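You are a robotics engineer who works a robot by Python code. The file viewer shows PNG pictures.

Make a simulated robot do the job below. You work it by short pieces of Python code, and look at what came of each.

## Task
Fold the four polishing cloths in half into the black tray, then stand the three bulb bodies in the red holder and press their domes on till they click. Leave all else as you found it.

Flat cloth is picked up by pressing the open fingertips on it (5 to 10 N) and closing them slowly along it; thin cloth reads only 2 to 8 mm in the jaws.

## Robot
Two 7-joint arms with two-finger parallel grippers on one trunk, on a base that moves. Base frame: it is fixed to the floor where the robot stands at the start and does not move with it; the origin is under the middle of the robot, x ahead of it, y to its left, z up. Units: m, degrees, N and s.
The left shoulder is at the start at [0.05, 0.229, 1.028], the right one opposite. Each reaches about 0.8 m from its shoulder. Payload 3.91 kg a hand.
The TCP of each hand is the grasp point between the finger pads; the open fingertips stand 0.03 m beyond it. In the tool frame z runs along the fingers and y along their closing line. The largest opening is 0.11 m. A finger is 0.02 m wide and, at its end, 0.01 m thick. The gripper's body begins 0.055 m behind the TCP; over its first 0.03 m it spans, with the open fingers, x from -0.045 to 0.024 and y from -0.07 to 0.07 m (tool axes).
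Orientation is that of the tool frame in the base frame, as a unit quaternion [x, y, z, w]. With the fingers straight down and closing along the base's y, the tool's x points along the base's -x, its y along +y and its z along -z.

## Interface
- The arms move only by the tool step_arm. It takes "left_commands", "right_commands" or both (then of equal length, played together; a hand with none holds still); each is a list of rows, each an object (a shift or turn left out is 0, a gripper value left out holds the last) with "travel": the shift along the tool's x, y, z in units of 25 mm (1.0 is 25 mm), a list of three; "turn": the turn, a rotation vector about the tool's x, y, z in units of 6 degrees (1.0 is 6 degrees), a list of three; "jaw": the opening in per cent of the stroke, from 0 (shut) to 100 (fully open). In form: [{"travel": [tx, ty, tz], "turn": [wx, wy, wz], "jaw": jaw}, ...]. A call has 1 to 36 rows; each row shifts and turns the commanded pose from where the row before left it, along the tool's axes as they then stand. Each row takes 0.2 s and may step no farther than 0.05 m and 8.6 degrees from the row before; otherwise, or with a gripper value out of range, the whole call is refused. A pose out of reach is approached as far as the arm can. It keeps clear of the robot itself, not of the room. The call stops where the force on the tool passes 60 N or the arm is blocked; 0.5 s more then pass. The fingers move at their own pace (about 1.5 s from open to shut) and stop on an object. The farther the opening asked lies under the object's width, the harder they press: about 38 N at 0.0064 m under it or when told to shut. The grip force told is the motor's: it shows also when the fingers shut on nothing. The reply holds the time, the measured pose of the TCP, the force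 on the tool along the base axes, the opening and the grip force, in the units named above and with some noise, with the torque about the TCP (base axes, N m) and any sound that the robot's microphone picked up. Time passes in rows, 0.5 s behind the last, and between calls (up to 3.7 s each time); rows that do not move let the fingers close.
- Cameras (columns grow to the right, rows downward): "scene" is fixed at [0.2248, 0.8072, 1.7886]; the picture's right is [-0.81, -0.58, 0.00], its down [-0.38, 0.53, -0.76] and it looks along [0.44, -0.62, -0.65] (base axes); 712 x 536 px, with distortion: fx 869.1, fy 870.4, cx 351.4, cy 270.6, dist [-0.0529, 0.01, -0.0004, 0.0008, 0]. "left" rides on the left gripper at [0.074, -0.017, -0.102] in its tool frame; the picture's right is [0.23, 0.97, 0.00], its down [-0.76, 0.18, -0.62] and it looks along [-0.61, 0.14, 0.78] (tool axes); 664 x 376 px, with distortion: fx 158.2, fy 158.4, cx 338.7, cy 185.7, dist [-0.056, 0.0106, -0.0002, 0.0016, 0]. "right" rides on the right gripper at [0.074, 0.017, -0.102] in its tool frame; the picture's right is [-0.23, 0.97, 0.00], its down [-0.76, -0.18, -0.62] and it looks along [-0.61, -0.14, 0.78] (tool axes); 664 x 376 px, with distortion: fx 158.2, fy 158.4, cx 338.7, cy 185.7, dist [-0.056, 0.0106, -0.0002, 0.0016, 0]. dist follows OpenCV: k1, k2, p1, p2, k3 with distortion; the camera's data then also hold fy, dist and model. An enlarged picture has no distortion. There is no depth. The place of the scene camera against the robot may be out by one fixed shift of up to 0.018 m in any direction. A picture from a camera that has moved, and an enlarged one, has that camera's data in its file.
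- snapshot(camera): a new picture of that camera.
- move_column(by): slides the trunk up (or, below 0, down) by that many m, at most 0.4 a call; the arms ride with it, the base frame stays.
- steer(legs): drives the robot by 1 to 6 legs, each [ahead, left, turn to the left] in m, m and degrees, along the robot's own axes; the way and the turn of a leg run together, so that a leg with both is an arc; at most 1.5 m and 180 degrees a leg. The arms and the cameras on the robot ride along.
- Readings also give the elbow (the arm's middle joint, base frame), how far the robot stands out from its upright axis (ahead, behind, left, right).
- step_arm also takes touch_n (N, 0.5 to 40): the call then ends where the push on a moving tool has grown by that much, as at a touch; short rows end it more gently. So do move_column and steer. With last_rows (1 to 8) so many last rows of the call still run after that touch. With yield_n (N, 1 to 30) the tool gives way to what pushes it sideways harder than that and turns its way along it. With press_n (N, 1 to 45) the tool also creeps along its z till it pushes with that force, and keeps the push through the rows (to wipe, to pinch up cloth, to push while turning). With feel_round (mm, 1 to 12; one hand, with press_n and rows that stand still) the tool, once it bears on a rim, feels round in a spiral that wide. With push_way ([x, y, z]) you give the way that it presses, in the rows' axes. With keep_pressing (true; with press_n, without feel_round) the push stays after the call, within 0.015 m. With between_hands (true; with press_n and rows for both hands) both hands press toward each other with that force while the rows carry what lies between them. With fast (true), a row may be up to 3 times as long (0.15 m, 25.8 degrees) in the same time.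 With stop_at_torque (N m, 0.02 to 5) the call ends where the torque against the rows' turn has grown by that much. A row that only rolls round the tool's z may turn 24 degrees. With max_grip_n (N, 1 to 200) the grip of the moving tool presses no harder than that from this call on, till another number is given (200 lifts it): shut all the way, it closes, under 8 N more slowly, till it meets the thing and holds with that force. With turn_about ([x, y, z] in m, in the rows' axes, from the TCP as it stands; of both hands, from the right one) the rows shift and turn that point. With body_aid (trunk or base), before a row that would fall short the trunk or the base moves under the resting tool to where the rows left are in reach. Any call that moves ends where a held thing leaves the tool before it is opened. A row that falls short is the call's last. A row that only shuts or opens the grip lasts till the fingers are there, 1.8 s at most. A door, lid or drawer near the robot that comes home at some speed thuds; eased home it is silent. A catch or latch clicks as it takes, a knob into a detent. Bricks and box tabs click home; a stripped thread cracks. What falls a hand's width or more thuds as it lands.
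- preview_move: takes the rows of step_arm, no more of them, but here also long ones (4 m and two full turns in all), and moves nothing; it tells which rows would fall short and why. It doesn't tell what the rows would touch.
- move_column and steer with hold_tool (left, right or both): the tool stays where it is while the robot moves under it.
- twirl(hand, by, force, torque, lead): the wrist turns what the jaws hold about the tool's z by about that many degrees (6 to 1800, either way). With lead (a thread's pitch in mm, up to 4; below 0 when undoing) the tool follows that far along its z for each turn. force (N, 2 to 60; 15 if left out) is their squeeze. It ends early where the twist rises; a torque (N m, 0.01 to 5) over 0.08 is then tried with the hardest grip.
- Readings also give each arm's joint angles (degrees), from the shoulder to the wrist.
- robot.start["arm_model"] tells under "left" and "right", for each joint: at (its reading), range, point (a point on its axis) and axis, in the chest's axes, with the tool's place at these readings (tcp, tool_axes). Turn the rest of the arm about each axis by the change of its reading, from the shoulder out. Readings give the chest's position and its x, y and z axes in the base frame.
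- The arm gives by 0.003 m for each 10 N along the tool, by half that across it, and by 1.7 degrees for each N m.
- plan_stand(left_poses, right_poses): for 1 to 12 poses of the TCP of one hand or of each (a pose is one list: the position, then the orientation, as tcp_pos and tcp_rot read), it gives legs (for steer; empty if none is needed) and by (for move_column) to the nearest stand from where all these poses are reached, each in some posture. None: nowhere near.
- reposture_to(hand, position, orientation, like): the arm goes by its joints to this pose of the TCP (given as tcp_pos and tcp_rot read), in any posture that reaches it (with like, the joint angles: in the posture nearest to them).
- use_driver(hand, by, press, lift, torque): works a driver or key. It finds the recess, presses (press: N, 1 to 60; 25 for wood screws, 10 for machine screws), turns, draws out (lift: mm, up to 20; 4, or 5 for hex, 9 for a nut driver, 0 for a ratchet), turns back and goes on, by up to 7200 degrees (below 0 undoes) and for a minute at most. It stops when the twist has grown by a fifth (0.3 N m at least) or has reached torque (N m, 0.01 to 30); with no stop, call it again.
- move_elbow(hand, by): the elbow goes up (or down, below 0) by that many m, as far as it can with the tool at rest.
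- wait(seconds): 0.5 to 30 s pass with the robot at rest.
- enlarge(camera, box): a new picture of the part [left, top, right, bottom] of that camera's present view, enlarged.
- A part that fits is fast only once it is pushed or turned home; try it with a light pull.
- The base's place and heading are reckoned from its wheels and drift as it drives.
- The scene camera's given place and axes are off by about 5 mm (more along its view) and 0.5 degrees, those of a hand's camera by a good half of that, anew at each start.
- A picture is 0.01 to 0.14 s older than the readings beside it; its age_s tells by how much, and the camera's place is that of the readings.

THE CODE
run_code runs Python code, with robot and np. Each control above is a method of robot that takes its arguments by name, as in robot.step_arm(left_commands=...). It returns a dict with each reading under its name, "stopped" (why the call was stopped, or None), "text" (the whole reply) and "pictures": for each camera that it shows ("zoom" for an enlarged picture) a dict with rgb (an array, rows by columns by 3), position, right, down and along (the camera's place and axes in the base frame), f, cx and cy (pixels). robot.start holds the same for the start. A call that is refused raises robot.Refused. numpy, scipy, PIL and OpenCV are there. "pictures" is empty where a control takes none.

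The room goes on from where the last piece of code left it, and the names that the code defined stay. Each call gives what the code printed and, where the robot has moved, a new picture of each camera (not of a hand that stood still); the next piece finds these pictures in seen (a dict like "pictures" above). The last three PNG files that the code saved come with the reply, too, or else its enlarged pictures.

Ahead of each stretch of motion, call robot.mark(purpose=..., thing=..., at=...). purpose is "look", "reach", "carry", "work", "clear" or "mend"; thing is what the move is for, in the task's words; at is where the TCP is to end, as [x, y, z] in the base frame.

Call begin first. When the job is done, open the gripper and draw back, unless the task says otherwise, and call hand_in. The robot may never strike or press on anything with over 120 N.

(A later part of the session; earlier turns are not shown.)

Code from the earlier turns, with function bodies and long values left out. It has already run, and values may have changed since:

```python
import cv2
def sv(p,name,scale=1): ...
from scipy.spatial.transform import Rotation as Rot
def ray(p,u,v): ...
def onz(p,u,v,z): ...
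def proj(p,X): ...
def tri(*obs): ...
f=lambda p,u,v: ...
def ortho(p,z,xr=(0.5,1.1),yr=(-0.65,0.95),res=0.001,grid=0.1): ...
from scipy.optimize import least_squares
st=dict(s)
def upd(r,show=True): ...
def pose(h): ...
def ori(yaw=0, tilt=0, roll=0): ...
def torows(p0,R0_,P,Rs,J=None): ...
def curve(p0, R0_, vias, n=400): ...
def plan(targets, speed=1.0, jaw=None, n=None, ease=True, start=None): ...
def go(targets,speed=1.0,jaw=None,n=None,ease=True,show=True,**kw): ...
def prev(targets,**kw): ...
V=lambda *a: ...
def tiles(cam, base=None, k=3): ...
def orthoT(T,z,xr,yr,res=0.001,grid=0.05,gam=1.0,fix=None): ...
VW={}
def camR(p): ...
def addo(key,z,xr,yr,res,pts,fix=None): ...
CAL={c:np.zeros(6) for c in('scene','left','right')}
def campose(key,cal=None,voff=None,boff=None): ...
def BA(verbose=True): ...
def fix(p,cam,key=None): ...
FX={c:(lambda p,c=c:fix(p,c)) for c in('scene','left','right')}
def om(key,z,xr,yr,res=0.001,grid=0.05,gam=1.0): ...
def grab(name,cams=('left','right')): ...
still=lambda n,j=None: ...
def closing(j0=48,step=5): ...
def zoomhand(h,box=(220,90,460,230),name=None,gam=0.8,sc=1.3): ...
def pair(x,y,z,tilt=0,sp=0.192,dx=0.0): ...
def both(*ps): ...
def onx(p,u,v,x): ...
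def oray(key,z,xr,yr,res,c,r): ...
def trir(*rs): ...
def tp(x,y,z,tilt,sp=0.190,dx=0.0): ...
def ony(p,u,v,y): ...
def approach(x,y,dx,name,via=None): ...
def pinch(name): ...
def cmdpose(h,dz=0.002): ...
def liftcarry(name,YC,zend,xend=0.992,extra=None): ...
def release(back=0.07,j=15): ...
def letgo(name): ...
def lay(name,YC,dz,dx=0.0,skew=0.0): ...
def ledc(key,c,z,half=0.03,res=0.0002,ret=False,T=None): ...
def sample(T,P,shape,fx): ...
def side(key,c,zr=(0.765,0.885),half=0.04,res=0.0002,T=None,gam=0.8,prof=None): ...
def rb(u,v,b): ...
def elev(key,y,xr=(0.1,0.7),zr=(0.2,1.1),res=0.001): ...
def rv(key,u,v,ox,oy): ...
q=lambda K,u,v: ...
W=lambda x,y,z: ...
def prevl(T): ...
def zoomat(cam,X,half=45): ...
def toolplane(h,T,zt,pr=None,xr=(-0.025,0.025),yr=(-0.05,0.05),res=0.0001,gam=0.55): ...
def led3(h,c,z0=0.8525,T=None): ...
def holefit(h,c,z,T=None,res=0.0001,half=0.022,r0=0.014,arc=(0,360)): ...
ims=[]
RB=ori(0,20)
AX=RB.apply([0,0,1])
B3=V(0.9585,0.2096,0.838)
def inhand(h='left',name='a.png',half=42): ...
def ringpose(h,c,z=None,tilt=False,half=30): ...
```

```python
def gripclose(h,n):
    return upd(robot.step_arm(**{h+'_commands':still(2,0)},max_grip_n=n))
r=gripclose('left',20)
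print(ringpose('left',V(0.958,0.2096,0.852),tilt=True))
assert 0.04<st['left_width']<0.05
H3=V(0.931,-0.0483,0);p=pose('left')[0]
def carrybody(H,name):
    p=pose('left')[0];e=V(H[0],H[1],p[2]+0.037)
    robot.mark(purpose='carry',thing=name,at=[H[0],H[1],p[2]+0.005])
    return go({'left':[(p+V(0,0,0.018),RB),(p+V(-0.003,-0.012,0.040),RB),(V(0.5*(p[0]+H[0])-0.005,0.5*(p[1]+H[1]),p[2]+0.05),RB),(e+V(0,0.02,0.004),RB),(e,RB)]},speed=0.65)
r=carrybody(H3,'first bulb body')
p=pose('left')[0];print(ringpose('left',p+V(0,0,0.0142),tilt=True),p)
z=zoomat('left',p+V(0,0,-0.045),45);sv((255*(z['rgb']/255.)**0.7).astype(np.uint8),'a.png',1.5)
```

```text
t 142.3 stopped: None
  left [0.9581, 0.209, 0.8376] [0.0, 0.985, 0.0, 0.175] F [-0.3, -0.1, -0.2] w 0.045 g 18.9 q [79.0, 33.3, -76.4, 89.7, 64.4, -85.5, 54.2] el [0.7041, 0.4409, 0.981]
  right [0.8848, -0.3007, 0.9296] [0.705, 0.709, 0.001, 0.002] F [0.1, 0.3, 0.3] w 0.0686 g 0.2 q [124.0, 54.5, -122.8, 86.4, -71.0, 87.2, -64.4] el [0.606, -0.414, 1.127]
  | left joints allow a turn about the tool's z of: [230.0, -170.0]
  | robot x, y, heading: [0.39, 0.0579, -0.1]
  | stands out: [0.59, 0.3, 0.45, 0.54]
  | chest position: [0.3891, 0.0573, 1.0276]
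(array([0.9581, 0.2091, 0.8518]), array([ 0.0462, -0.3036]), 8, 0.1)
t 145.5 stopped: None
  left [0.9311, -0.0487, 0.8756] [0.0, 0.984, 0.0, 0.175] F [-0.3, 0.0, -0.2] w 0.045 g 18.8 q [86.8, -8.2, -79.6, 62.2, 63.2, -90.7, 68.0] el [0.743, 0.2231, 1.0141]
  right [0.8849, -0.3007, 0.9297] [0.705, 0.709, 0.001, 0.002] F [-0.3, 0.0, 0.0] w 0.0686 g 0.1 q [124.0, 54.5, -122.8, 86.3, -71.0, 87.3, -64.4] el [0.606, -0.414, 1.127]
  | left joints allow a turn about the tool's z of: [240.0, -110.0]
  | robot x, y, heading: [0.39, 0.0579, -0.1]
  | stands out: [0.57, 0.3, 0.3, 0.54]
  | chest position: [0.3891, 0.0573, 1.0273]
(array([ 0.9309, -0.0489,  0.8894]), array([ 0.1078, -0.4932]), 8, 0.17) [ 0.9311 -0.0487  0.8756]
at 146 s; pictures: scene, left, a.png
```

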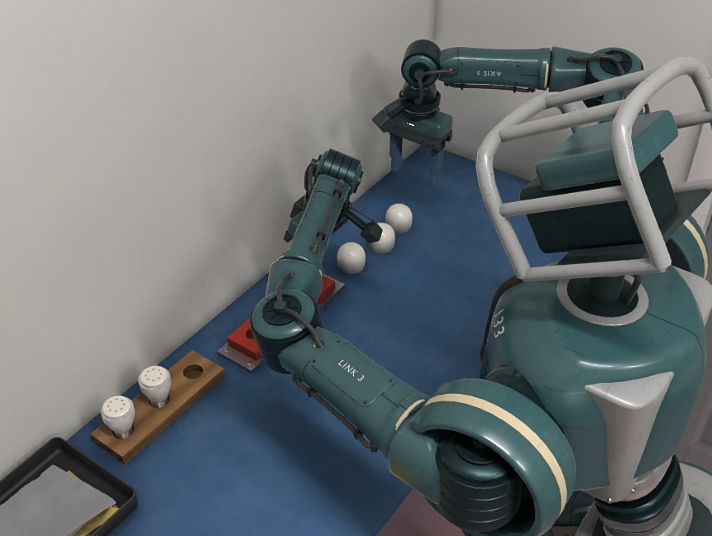

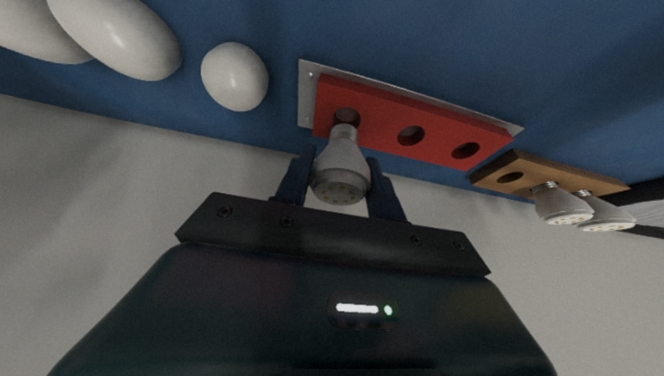

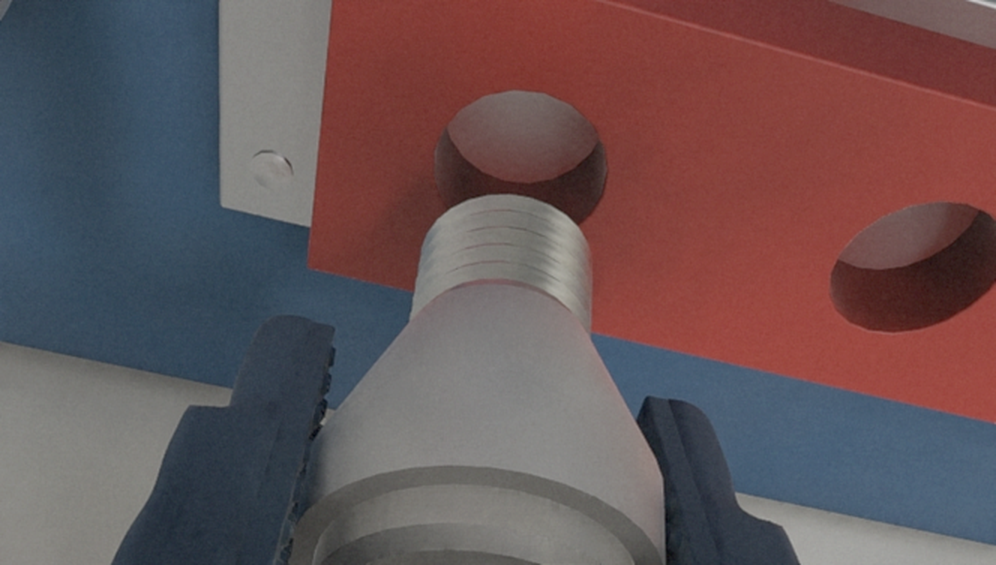

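```python
ims=[]
for c,arc in[((0.931,-0.0483),(55,305)),((0.9305,0.0238),(0,360)),((0.930,0.0958),(0,360))]:
    x,n,im=holefit('left',c,0.8046,arc=arc,r0=0.0143);print(x,n);ims.append(im)
sv(np.hstack(ims),'a.png')
p=pose('left')[0];T=[zoomat('left',p+V(0,0,-0.035),45)]
sv(side((None,'left'),(0.9309,-0.0489),zr=(0.77,0.90),T=T,gam=0.6,res=0.00015,prof=[(0.0132,p[2]-0.0376),(0.0132,p[2]-0.052),(0.0143,0.8046)]),'b.png')
```

```text
[ 0.9284 -0.0484  0.0142] 49
[0.9284 0.0228 0.0141] 72
[0.928  0.0937 0.0141] 72
(None, 'left') elev 48.3 dist 0.101
at 146 s; pictures: a.png, b.png
```

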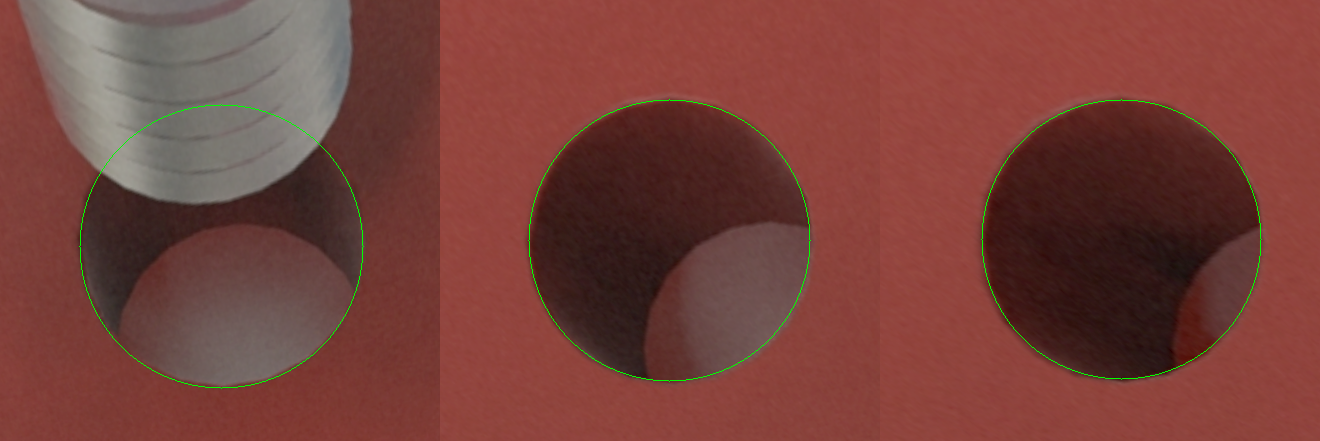

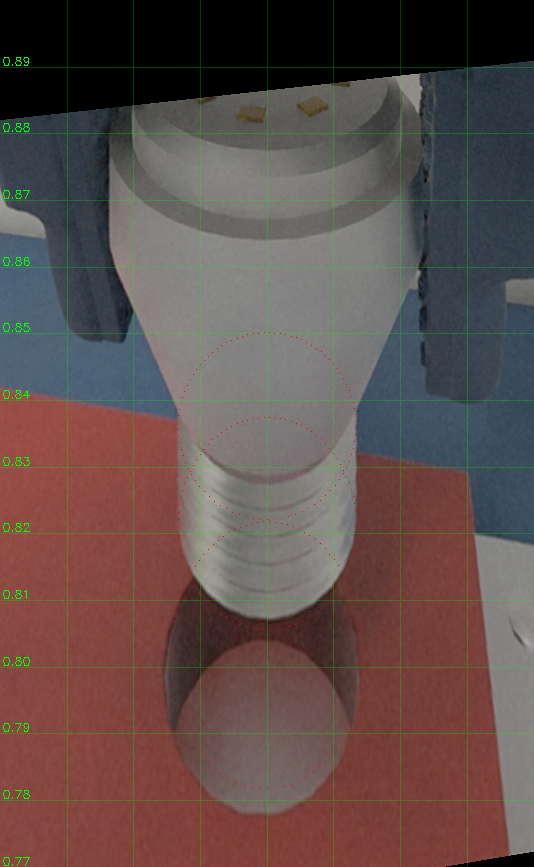

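```python
def lower(h,d,zend,touch=5,step=0.005,**kw):
    p,R=pose(h);n=int(np.ceil((p[2]-zend)/step));P=[]
    for i in range(1,n+1):
        P.append(p+V(d[0],d[1],0)*min(1,i/2)+V(0,0,(zend-p[2])*i/n))
    return upd(robot.step_arm(**{h+'_commands':torows(p,R,P,[R]*n)},touch_n=touch,**kw))
robot.mark(purpose='carry',thing='first bulb body',at=[0.9297,-0.048,0.841])
r=lower('left',(-0.0014,0.0007),0.832,touch=4,step=0.004)
p=pose('left')[0];print(ringpose('left',p+V(0,0,0.0142),tilt=True),p)
z=zoomat('left',p+V(0,0,-0.02),45);sv((255*(z['rgb']/255.)**0.7).astype(np.uint8),'a.png',1.2)
```

```text
t 148.2 stopped: stopped in row 11 (left hand): the force on the tool changed by as much as was asked; the commanded pose now lies on the row's line, as far along as the tool got
  left [0.9298, -0.0473, 0.841] [0.0, 0.984, -0.001, 0.175] F [0.0, 0.1, 0.4] w 0.045 g 18.7 q [83.2, -7.6, -81.3, 63.2, 60.7, -88.2, 69.0] el [0.742, 0.226, 0.9941]
  right [0.8848, -0.3007, 0.9296] [0.705, 0.709, 0.001, 0.002] F [-0.3, 0.2, 0.1] w 0.0686 g 0.0 q [124.0, 54.5, -122.8, 86.3, -71.0, 87.3, -64.4] el [0.606, -0.414, 1.127]
  | left joints allow a turn about the tool's z of: [240.0, -110.0]
  | robot x, y, heading: [0.39, 0.0579, -0.1]
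  | stands out: [0.56, 0.3, 0.3, 0.54]
  | chest position: [0.3891, 0.0573, 1.0273]
  | stopped in row 11 (left hand): the force on the tool changed by as much as was asked; the commanded pose now lies on the row's line, as far along as the tool got
(array([ 0.9302, -0.0475,  0.8551]), array([ 0.0132, -0.4704]), 8, 0.14) [ 0.9298 -0.0473  0.841 ]
at 148 s; pictures: scene, left, a.png
```

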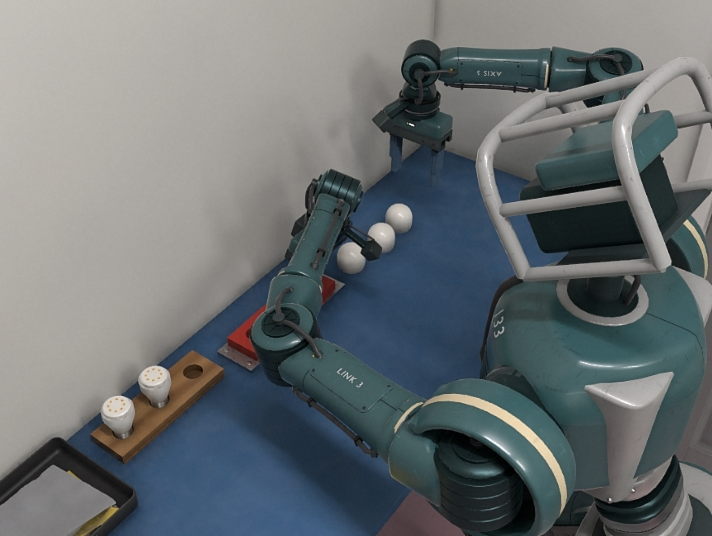

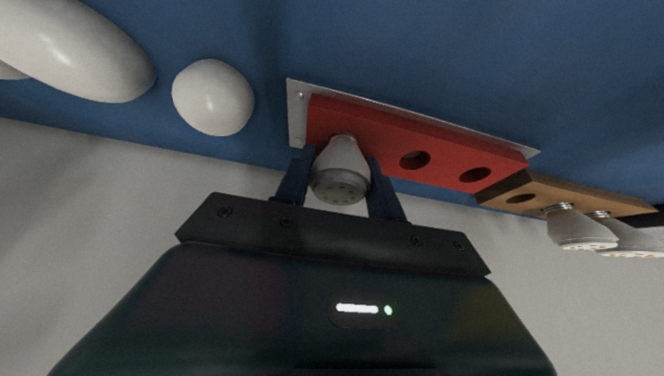

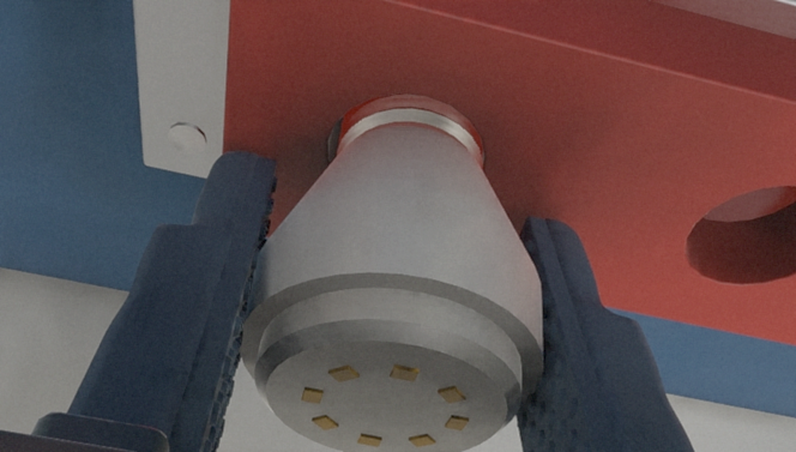

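```python
def nextbody(B,name,prevname):
    p=pose('left')[0]
    robot.mark(purpose='clear',thing=prevname,at=(p-AX*0.07).tolist())
    upd(robot.step_arm(left_commands=still(1,53)),False)
    print('standing',ringpose('left',p+V(0,0,0.0142),tilt=True),st['left_width'])
    robot.mark(purpose='reach',thing=name,at=B.tolist())
    a=p-AX*0.06;b=B-AX*0.062
    r=go({'left':[(p-AX*0.035,RB),(a+V(0,0.006,0.006),RB),((a+b)/2+V(-0.005,0,0.022),RB),(b+V(0,-0.004,0.006),RB),(B-AX*0.04,RB),(B,RB)]},speed=0.62)
    print(ringpose('left',B+V(0,0,0.014),tilt=True),pose('left')[0]);inhand()
nextbody(V(0.9590,0.2817,0.838),'second bulb body','first bulb body')
```

```text
standing (array([ 0.9299, -0.0471,  0.8552]), array([-0.3062, -0.3148]), 8, 0.1) 0.058
t 153.4 stopped: None
  left [0.9595, 0.2812, 0.8374] [0.0, 0.986, 0.001, 0.169] F [0.1, 0.4, -0.1] w 0.058 g 0.1 q [74.9, 42.0, -71.0, 90.5, 65.0, -85.1, 45.3] el [0.675, 0.4801, 0.9749]
  right [0.8848, -0.3007, 0.9296] [0.705, 0.709, 0.001, 0.002] F [-0.4, 0.1, 0.3] w 0.0686 g 0.1 q [123.6, 54.6, -123.0, 86.6, -71.2, 86.7, -64.3] el [0.6061, -0.415, 1.1301]
  | left joints allow a turn about the tool's z of: [220.0, -130.0]
  | robot x, y, heading: [0.39, 0.0579, -0.1]
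  | stands out: [0.59, 0.3, 0.5, 0.54]
  | chest position: [0.3892, 0.0571, 1.032]
(array([0.9592, 0.2819, 0.8517]), array([-0.3197, -0.1434]), 8, 0.05) [0.9595 0.2812 0.8374]
at 153 s; pictures: scene, left, a.png
```

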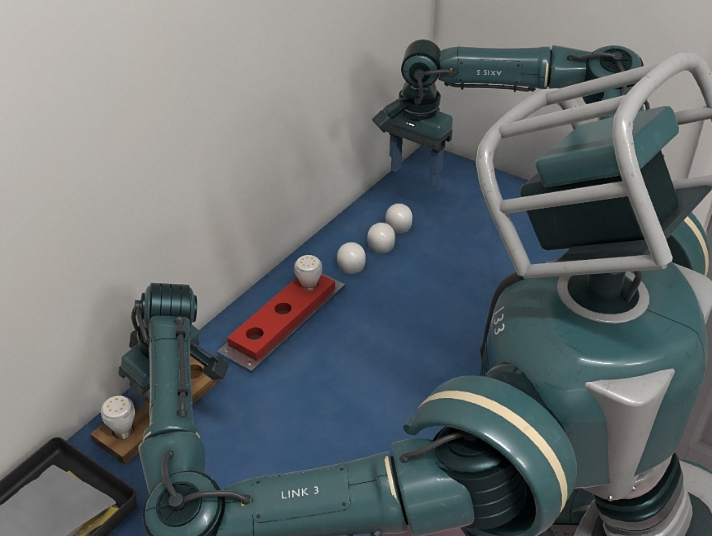

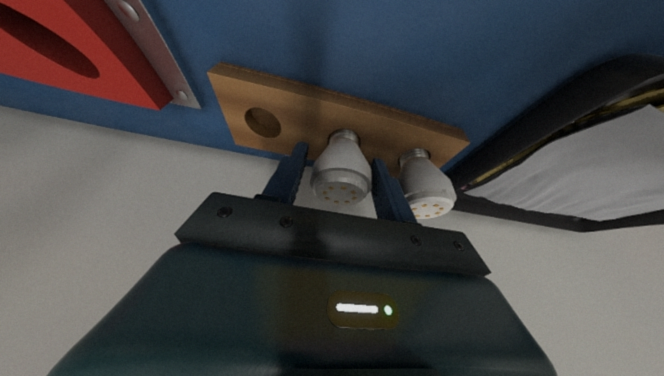

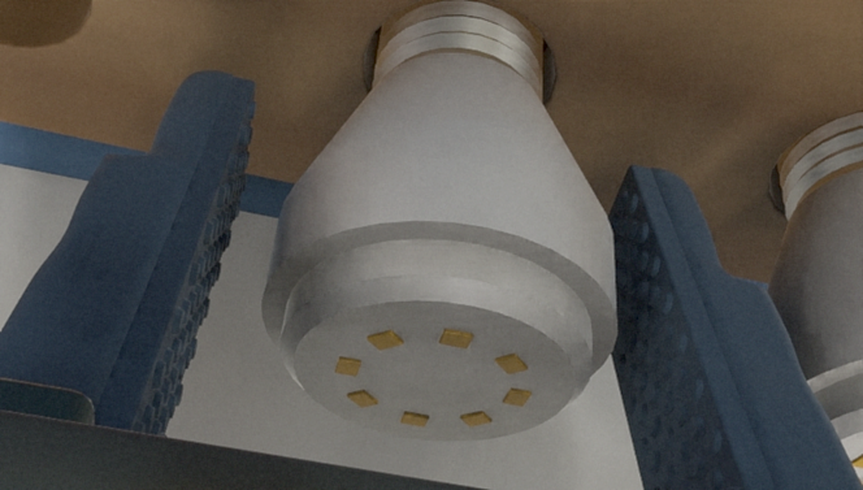

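```python
def carrybody(H,name):
    p,R=pose('left');e=V(H[0],H[1],p[2]+0.037)
    robot.mark(purpose='carry',thing=name,at=[H[0],H[1],p[2]+0.004])
    r=go({'left':[(p+V(0,0,0.018),R),(p+V(-0.003,-0.012,0.040),R),(V(0.5*(p[0]+H[0])-0.005,0.5*(p[1]+H[1]),p[2]+0.05),R),(e+V(0,0.02,0.004),R),(e,R)]},speed=0.65)
    p=pose('left')[0];rp=ringpose('left',p+V(0,0,0.0142),tilt=True);print(rp,p)
    x,n,im=holefit('left',H,0.803,arc=(55,305),r0=0.0143);o=FX['left'](robot.snapshot(camera='left')['pictures']['left'])['position']
    k=0.01432/x[2];Hc=o+(V(x[0],x[1],0.803)-o)*k;print('hole',x,n,'scaled',Hc)
    z=zoomat('left',p+V(0,0,-0.045),45);sv(np.hstack([cv2.resize(im,(377,377)),(255*(z['rgb']/255.)**0.7).astype(np.uint8)]),'a.png',1.2)
    return rp,x,Hc
r=gripclose('left',20);assert 0.04<st['left_width']<0.05
rp,x,Hc=carrybody(V(0.9297,0.024,0),'second bulb body')
```

```text
t 154.8 stopped: None
  left [0.9589, 0.2816, 0.8385] [0.001, 0.986, 0.001, 0.169] F [-0.1, 0.1, -0.4] w 0.045 g 18.2 q [75.0, 42.2, -70.9, 90.7, 65.0, -85.2, 45.3] el [0.6751, 0.4809, 0.9749]
  right [0.8848, -0.3007, 0.9296] [0.705, 0.709, 0.001, 0.002] F [-0.3, 0.3, 0.4] w 0.0686 g 0.1 q [123.6, 54.6, -123.0, 86.6, -71.2, 86.7, -64.3] el [0.6061, -0.415, 1.1301]
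  | left joints allow a turn about the tool's z of: [220.0, -190.0]
  | robot x, y, heading: [0.39, 0.0579, -0.1]
  | stands out: [0.59, 0.3, 0.5, 0.54]
  | chest position: [0.3891, 0.0571, 1.032]
t 158.1 stopped: None
  left [0.9302, 0.0233, 0.8758] [0.0, 0.986, 0.001, 0.169] F [-0.1, 0.1, 0.0] w 0.045 g 17.7 q [82.6, 4.7, -75.4, 76.8, 61.1, -94.7, 67.3] el [0.7481, 0.2929, 0.997]
  right [0.8848, -0.3006, 0.9295] [0.705, 0.709, 0.001, 0.002] F [-0.3, 0.1, 0.4] w 0.0686 g 0.0 q [123.6, 54.6, -123.0, 86.6, -71.3, 86.7, -64.3] el [0.6061, -0.415, 1.1301]
  | left joints allow a turn about the tool's z of: [240.0, -140.0]
  | robot x, y, heading: [0.39, 0.0579, -0.1]
  | stands out: [0.57, 0.3, 0.3, 0.54]
  | chest position: [0.3891, 0.0572, 1.0321]
(array([0.9306, 0.0232, 0.889 ]), array([-0.205, -0.268]), 8, 0.08) [0.9302 0.0233 0.8758]
hole [0.9298 0.0233 0.0145] 48 scaled [0.9288 0.0232 0.8044]
at 158 s; pictures: scene, left, a.png
```

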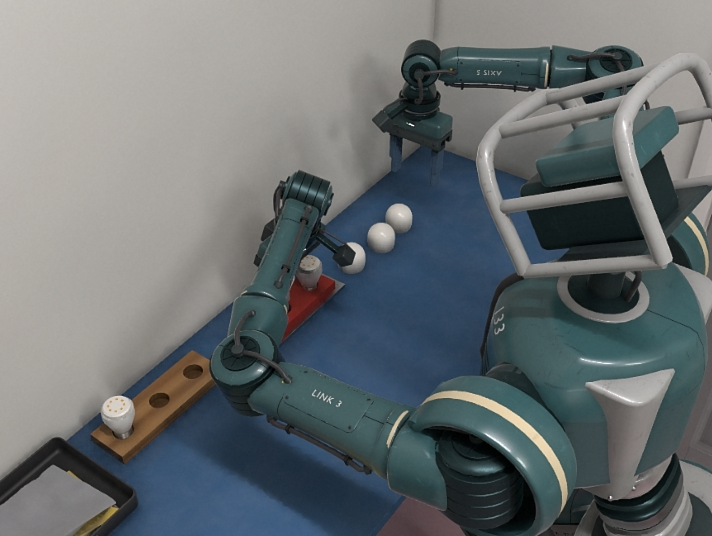

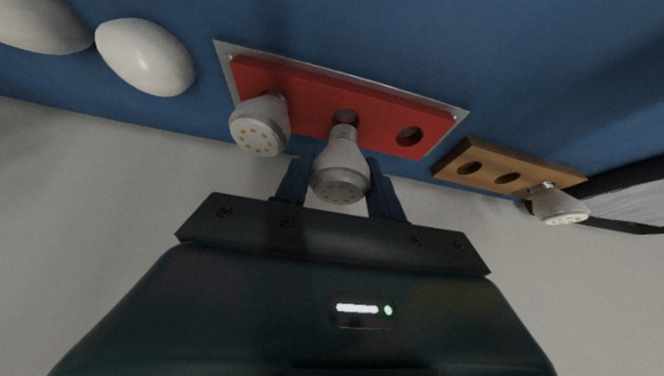

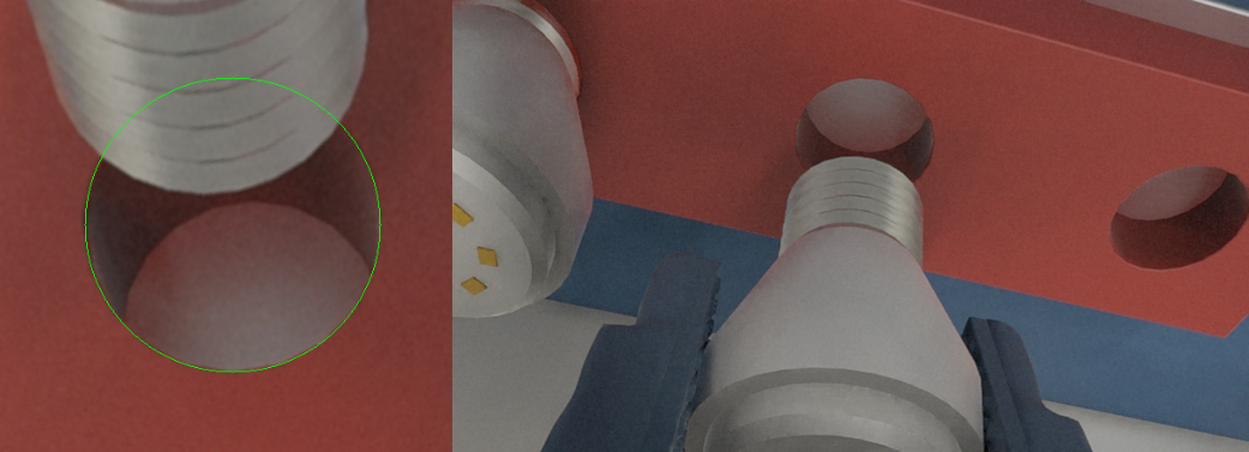

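```python
robot.mark(purpose='carry',thing='second bulb body',at=[0.929,0.0233,0.842])
r=lower('left',(-0.0011,0.0001),0.834,touch=4,step=0.004)
p=pose('left')[0];rp=ringpose('left',p+V(0,0,0.0142),tilt=True);print(rp,p)
if rp[0][2]<0.857:
    nextbody(V(0.9600,0.3538,0.838),'third bulb body','second bulb body')
```

```text
t 160.8 stopped: stopped in row 11 (left hand): the force on the tool changed by as much as was asked; the commanded pose now lies on the row's line, as far along as the tool got
  left [0.9286, 0.0238, 0.842] [0.0, 0.986, 0.0, 0.169] F [-0.2, 0.1, 0.4] w 0.045 g 17.6 q [79.1, 5.3, -77.0, 77.4, 58.4, -92.1, 68.0] el [0.7449, 0.2958, 0.978]
  right [0.8847, -0.3007, 0.9296] [0.705, 0.709, 0.001, 0.002] F [-0.2, 0.2, 0.3] w 0.0686 g 0.1 q [123.6, 54.6, -123.0, 86.6, -71.2, 86.7, -64.3] el [0.6061, -0.415, 1.1301]
  | left joints allow a turn about the tool's z of: [240.0, -140.0]
  | robot x, y, heading: [0.39, 0.0579, -0.1]
  | stands out: [0.56, 0.3, 0.3, 0.54]
  | chest position: [0.3891, 0.0571, 1.0321]
  | stopped in row 11 (left hand): the force on the tool changed by as much as was asked; the commanded pose now lies on the row's line, as far along as the tool got
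(array([0.9289, 0.0236, 0.8553]), array([-0.2152, -0.2222]), 8, 0.1) [0.9286 0.0238 0.842 ]
standing (array([0.9288, 0.0237, 0.8553]), array([-0.3333, -0.2059]), 8, 0.05) 0.058
t 166.0 stopped: None
  left [0.9603, 0.3537, 0.8378] [0.0, 0.985, 0.0, 0.174] F [-0.4, 0.0, 0.3] w 0.058 g 0.2 q [71.2, 49.9, -65.6, 89.5, 66.1, -83.2, 35.6] el [0.6428, 0.5121, 0.9708]
  right [0.8848, -0.3007, 0.9297] [0.705, 0.709, 0.001, 0.002] F [0.0, 0.1, 0.3] w 0.0686 g 0.1 q [123.6, 54.6, -123.0, 86.6, -71.2, 86.7, -64.3] el [0.6061, -0.415, 1.1301]
  | left joints allow a turn about the tool's z of: [210.0, -140.0]
  | robot x, y, heading: [0.39, 0.0579, -0.1]
  | stands out: [0.59, 0.3, 0.53, 0.54]
  | chest position: [0.3891, 0.0571, 1.0319]
(array([0.9605, 0.3543, 0.8515]), array([-0.297 , -0.1995]), 8, 0.11) [0.9603 0.3537 0.8378]
at 166 s; pictures: scene, left, a.png
```

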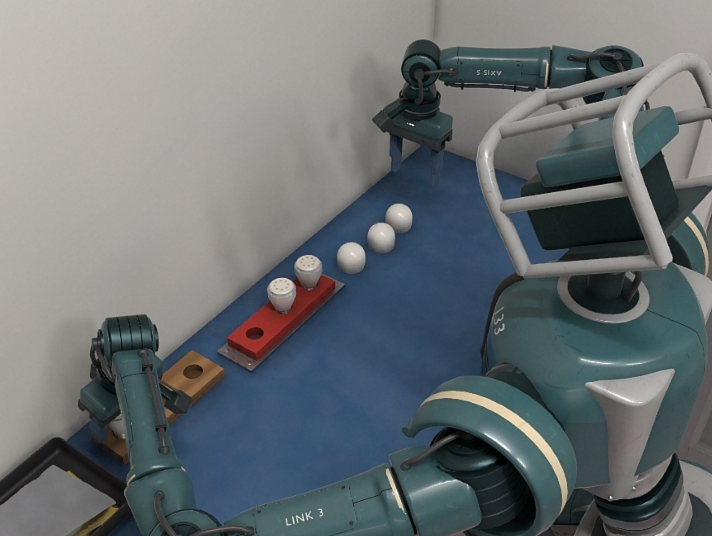

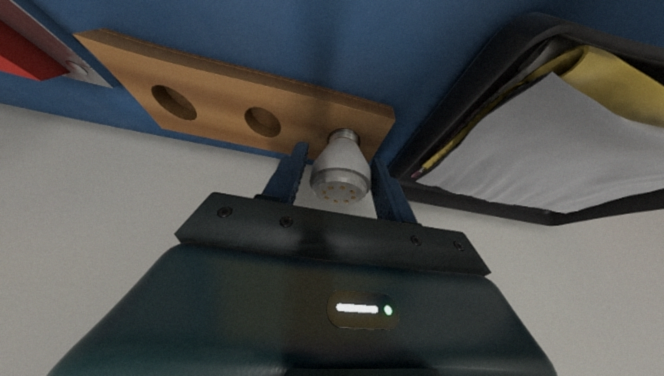

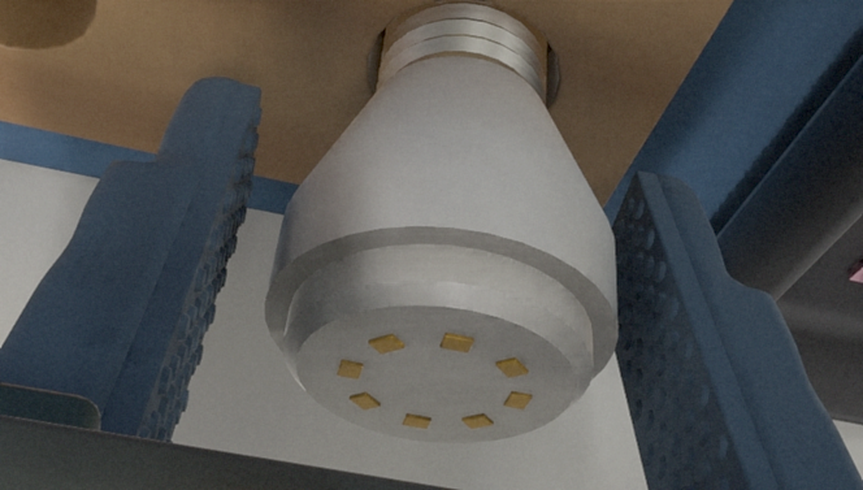

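```python
z=robot.enlarge(camera='left',box=[390,10,664,230])['pictures']['zoom'];sv((255*(z['rgb']/255.)**0.6).astype(np.uint8),'b.png',2)
z=robot.enlarge(camera='left',box=[400,40,570,190])['pictures']['zoom'];sv((255*(z['rgb']/255.)**0.55).astype(np.uint8),'c.png',2)
r=gripclose('left',20);assert 0.04<st['left_width']<0.05
rp,x,Hc=carrybody(V(0.9285,0.0955,0),'third bulb body')
```

```text
t 167.1 stopped: None
  left [0.9604, 0.3539, 0.8381] [0.0, 0.985, -0.001, 0.174] F [-0.3, 0.1, 0.4] w 0.045 g 17.4 q [71.2, 50.0, -65.5, 89.5, 66.1, -83.1, 35.6] el [0.6428, 0.5121, 0.9708]
  right [0.8848, -0.3007, 0.9296] [0.705, 0.709, 0.001, 0.002] F [-0.1, 0.2, 0.1] w 0.0686 g 0.1 q [123.6, 54.6, -123.0, 86.6, -71.2, 86.7, -64.3] el [0.6061, -0.415, 1.1301]
  | left joints allow a turn about the tool's z of: [210.0, -140.0]
  | robot x, y, heading: [0.39, 0.0579, -0.1]
  | stands out: [0.59, 0.3, 0.53, 0.54]
  | chest position: [0.3891, 0.0571, 1.0319]
t 170.4 stopped: None
  left [0.9284, 0.0953, 0.8742] [0.0, 0.985, -0.001, 0.174] F [-0.2, 0.1, -0.5] w 0.045 g 16.9 q [79.3, 17.0, -72.0, 88.3, 60.3, -96.1, 64.9] el [0.7368, 0.3589, 0.982]
  right [0.8848, -0.3006, 0.9297] [0.705, 0.709, 0.001, 0.002] F [0.1, 0.1, 0.1] w 0.0686 g 0.1 q [123.6, 54.6, -123.0, 86.6, -71.2, 86.7, -64.3] el [0.6061, -0.415, 1.1301]
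  | left joints allow a turn about the tool's z of: [240.0, -120.0]
  | robot x, y, heading: [0.39, 0.0579, -0.1]
  | stands out: [0.56, 0.3, 0.37, 0.54]
  | chest position: [0.3891, 0.0572, 1.0321]
(array([0.9285, 0.0955, 0.8874]), array([-0.2644, -0.2107]), 8, 0.11) [0.9284 0.0953 0.8742]
hole [0.9298 0.0954 0.0144] 46 scaled [0.929  0.0953 0.8042]
at 170 s; pictures: scene, left, b.png, c.png, a.png
```

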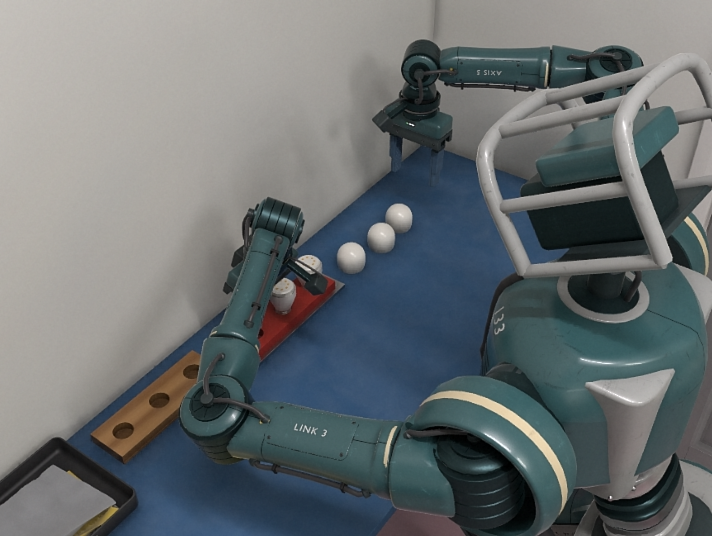

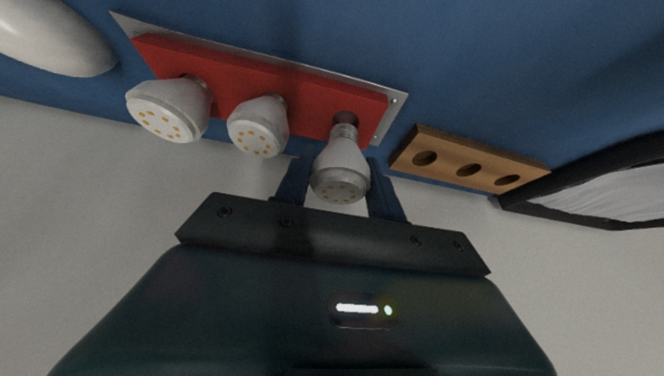

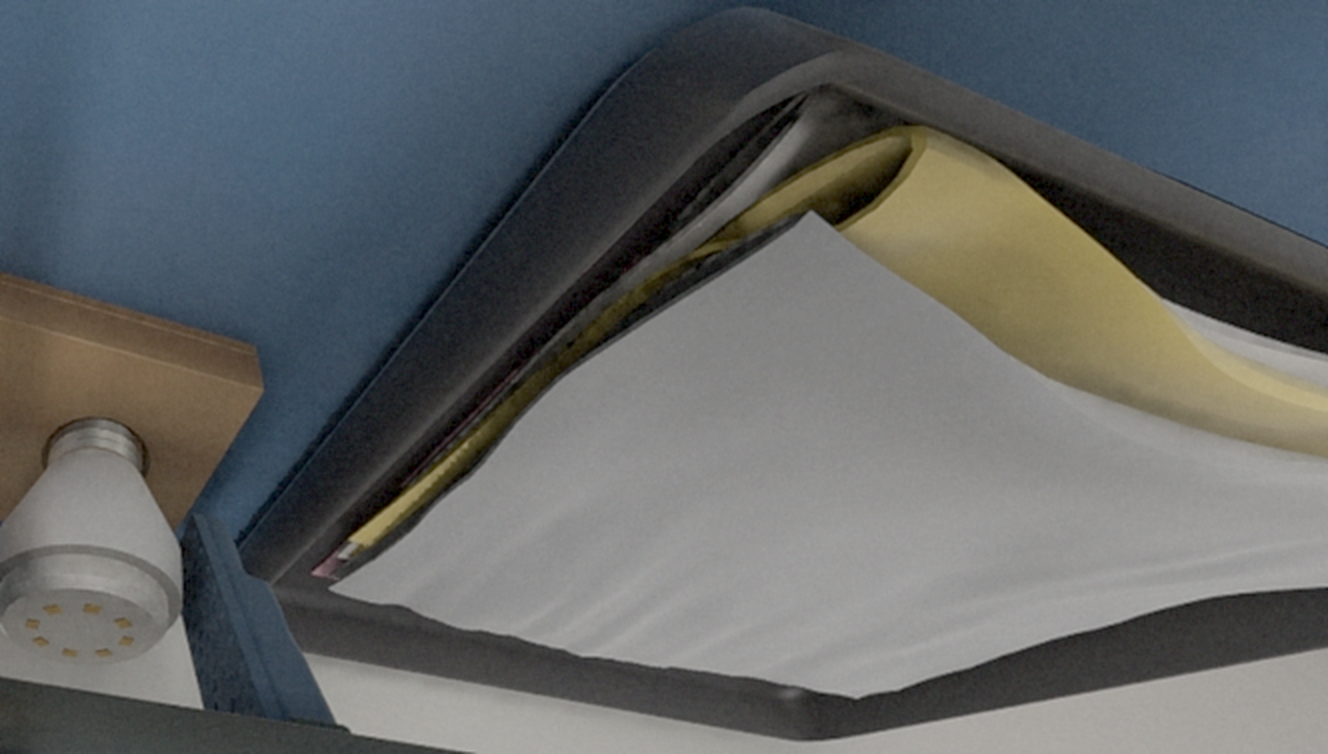

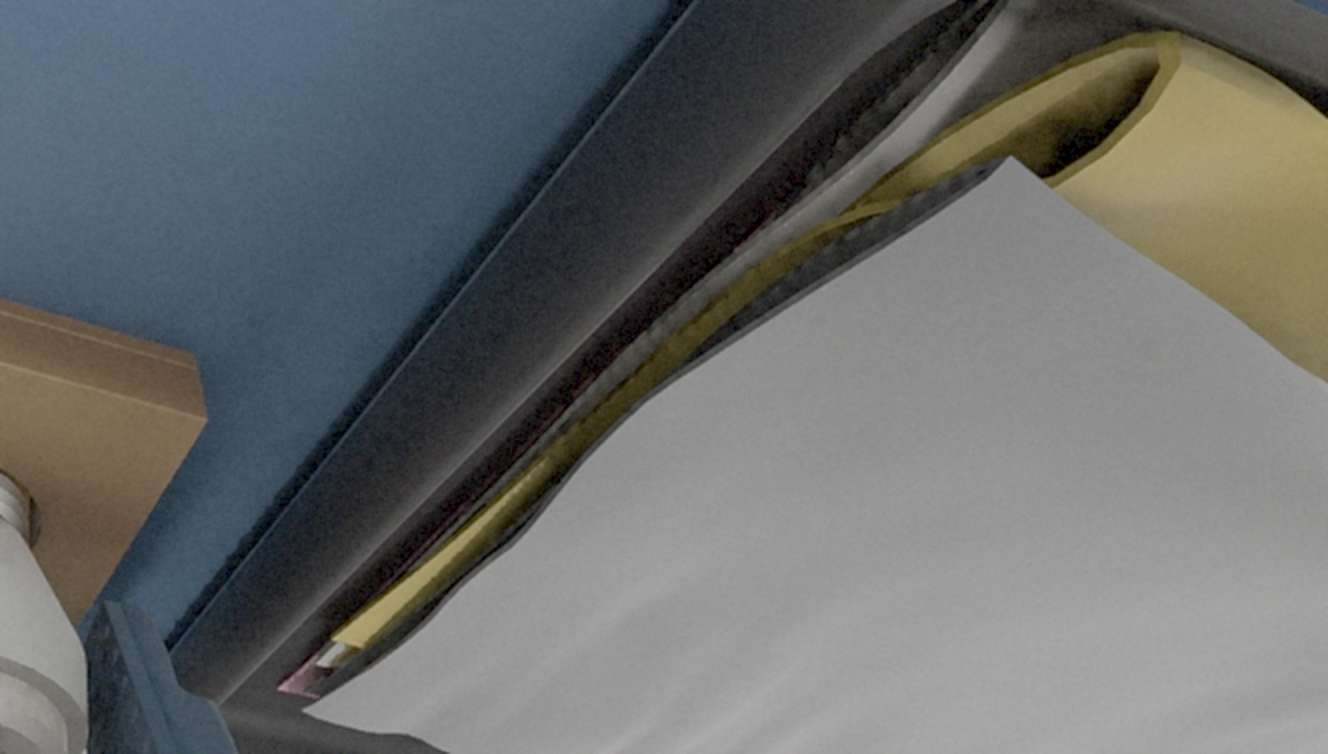

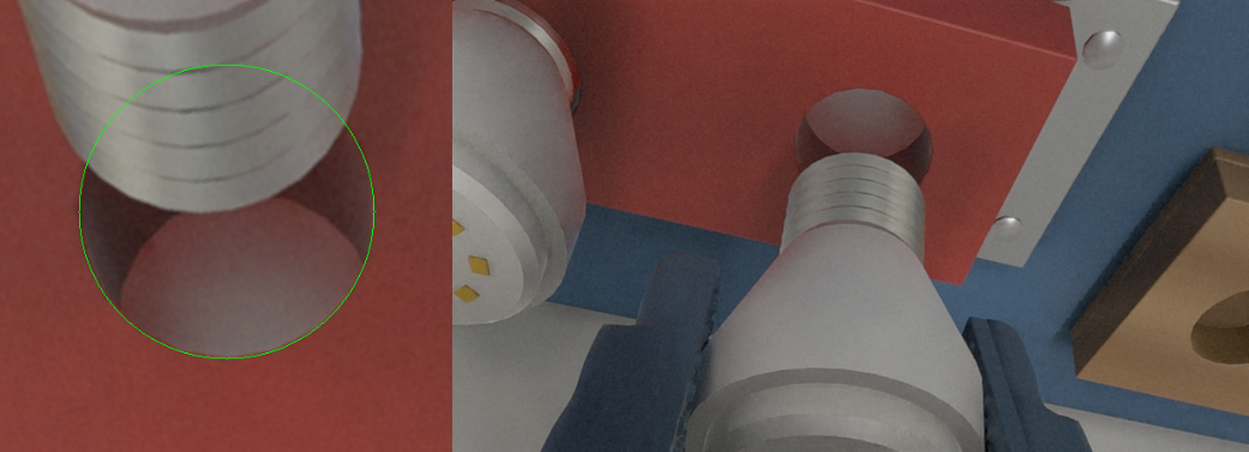

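```python
robot.mark(purpose='carry',thing='third bulb body',at=[0.929,0.0954,0.842])
r=lower('left',(0.0006,0.0),0.834,touch=4,step=0.004)
p=pose('left')[0];rp=ringpose('left',p+V(0,0,0.0142),tilt=True);print(rp,p)
def dprof(q):
    r0,R_,hc,H=q
    hs=np.linspace(0,hc,6);a=np.linspace(0,np.pi/2,14)[1:]
    return np.r_[R_-(R_-r0)*(1-hs/hc)**2,R_*np.cos(a)],np.r_[hs,hc+(H-hc)*np.sin(a)]
DQ=[0.023,0.025,0.022,0.048]
def dpts(c,q=None,Rr=None):
    rr,hh=dprof(q or DQ);a=np.linspace(0,2*np.pi,120,endpoint=False)
    P=np.stack([np.outer(rr,np.cos(a)).ravel(),np.outer(rr,np.sin(a)).ravel(),np.repeat(hh,len(a))],1)
    return (Rr.apply(P) if Rr is not None else P)+np.array(c)
def dcontour(p,c):
    g=cv2.GaussianBlur(p['rgb'].astype(np.float32),(0,0),1.0);m=((g[...,2]-g[...,0])/(g.sum(2)/3+1)<0.2).astype(np.uint8)
    hull=cv2.convexHull(proj(p,dpts(c,[0.028,0.030,0.022,0.053])).astype(np.float32));roi=np.zeros_like(m);cv2.fillConvexPoly(roi,hull.astype(int),1)
    m=cv2.morphologyEx(m*roi,cv2.MORPH_OPEN,np.ones((5,5),np.uint8));n,lab=cv2.connectedComponents(m);u,v=proj(p,V(*c)+V(0,0,0.025)).astype(int)
    return np.argwhere(lab==lab[v,u])[:,::-1].astype(float)
TH=np.radians(np.arange(0,360,10));DIRS=np.stack([np.cos(TH),np.sin(TH)],1)
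def dres(p,sup,c,q=None): return (proj(p,dpts(c,q))@DIRS.T).max(0)-sup
def domefit(h,c,show=None):
    p=FX[h](zoomat(h,V(*c)+V(0,0,0.024),38));sup=(dcontour(p,c)@DIRS.T).max(0)+0.5
    f=least_squares(lambda x:dres(p,sup,[x[0],x[1],c[2]]),c[:2],loss='soft_l1',x_scale=0.001)
    g=least_squares(lambda x:dres(p,sup,x),[*f.x,c[2]],loss='soft_l1',x_scale=0.001)
    im=p['rgb'].copy();cv2.polylines(im,[cv2.convexHull(proj(p,dpts([*f.x,c[2]])).astype(np.float32)).astype(int)],True,(255,0,0),1)
    print('dome',f.x,round(np.std(f.fun),2),'free z',g.x,round(np.std(g.fun),2));return f.x,im,(p,sup)
o3=domefit('right',[0.912,-0.298,0.777]);o2=domefit('right',[0.905,-0.228,0.777]);o1=domefit('left',[0.918,-0.152,0.777]) if False else None
sv(np.hstack([o3[1],o2[1]]),'a.png')
```

```text
t 173.1 stopped: stopped in row 11 (left hand): the force on the tool changed by as much as was asked; the commanded pose now lies on the row's line, as far along as the tool got
  left [0.9286, 0.0955, 0.8419] [0.0, 0.985, -0.001, 0.175] F [-0.1, 0.2, 0.2] w 0.045 g 17.5 q [76.1, 17.4, -73.5, 88.4, 57.5, -93.3, 65.1] el [0.7329, 0.361, 0.965]
  right [0.8847, -0.3007, 0.9296] [0.705, 0.709, 0.001, 0.002] F [0.0, 0.1, 0.1] w 0.0686 g 0.1 q [123.6, 54.6, -123.0, 86.6, -71.2, 86.7, -64.3] el [0.6061, -0.415, 1.1301]
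  | left joints allow a turn about the tool's z of: [240.0, -150.0]
  | robot x, y, heading: [0.39, 0.0579, -0.1]
  | stands out: [0.56, 0.3, 0.37, 0.54]
  | chest position: [0.3891, 0.0572, 1.0321]
  | stopped in row 11 (left hand): the force on the tool changed by as much as was asked; the commanded pose now lies on the row's line, as far along as the tool got
(array([0.9288, 0.0956, 0.8551]), array([-0.2763, -0.2128]), 8, 0.08) [0.9286 0.0955 0.8419]
dome [ 0.9156 -0.3025] 0.87 free z [ 0.9157 -0.3033  0.7748] 0.85
dome [ 0.909  -0.2352] 3.46 free z [ 0.9091 -0.2349  0.771 ] 2.62
at 173 s; pictures: scene, left, a.png
```

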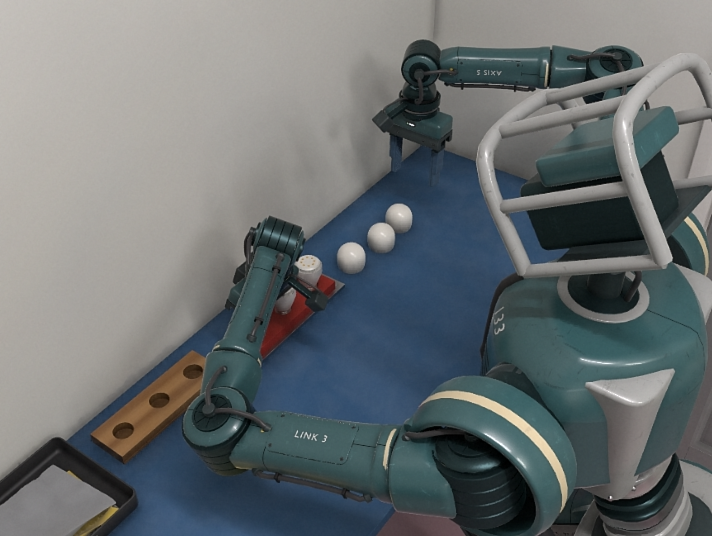

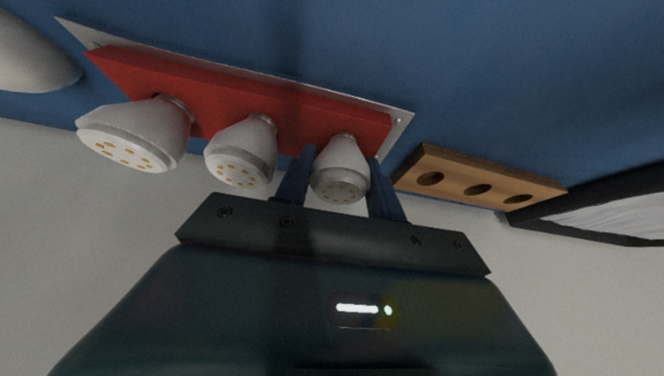

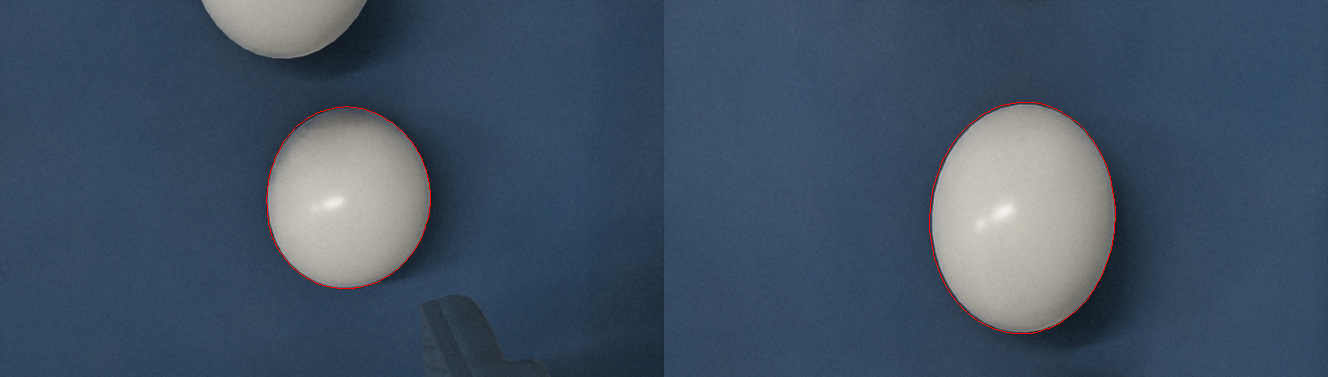

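```python
p=pose('left')[0]
robot.mark(purpose='clear',thing='third bulb body',at=[0.80,0.33,0.95])
upd(robot.step_arm(left_commands=still(1,53)),False)
print('standing',ringpose('left',p+V(0,0,0.0142),tilt=True))
RV=ori(-90);D3=V(0.9156,-0.3028,0.812);pr=pose('right')[0]
robot.mark(purpose='reach',thing='first dome',at=D3.tolist())
tg={'left':[(p-AX*0.035,RB),(p-AX*0.07+V(0,0.008,0.003),RB),(V(0.865,0.22,0.935),RB),(V(0.83,0.33,0.945),RB)],
    'right':[(pr*0.6+D3*0.4+V(0.004,0,0.02),RV),(D3+V(0,0,0.062),RV),(D3+V(0,0,0.028),RV),(D3,RV)]}
r=go(tg,speed=0.7)
z=inhand('right',half=45)
```

```text
standing (array([0.9287, 0.0955, 0.8552]), array([-0.3699, -0.1461]), 8, 0.14)
t 176.8 stopped: None
  left [0.8298, 0.3288, 0.9456] [0.001, 0.985, 0.001, 0.174] F [-0.3, -0.2, 0.0] w 0.058 g 0.1 q [79.5, 62.1, -58.8, 119.7, 79.7, -99.9, 52.6] el [0.5979, 0.553, 1.0128]
  right [0.9151, -0.3028, 0.812] [0.706, 0.708, -0.001, 0.001] F [-0.4, 0.3, 0.6] w 0.0686 g 0.0 q [108.6, 50.0, -125.4, 79.6, -73.9, 72.3, -66.7] el [0.644, -0.3989, 1.088]
  | left joints allow a turn about the tool's z of: [220.0, -120.0]
  | right joints allow a turn about the tool's z of: [240.0, -100.0]
  | robot x, y, heading: [0.39, 0.0579, -0.1]
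  | stands out: [0.58, 0.3, 0.57, 0.52]
  | chest position: [0.3891, 0.0571, 1.0317]
at 177 s; pictures: scene, right, left, a.png
```

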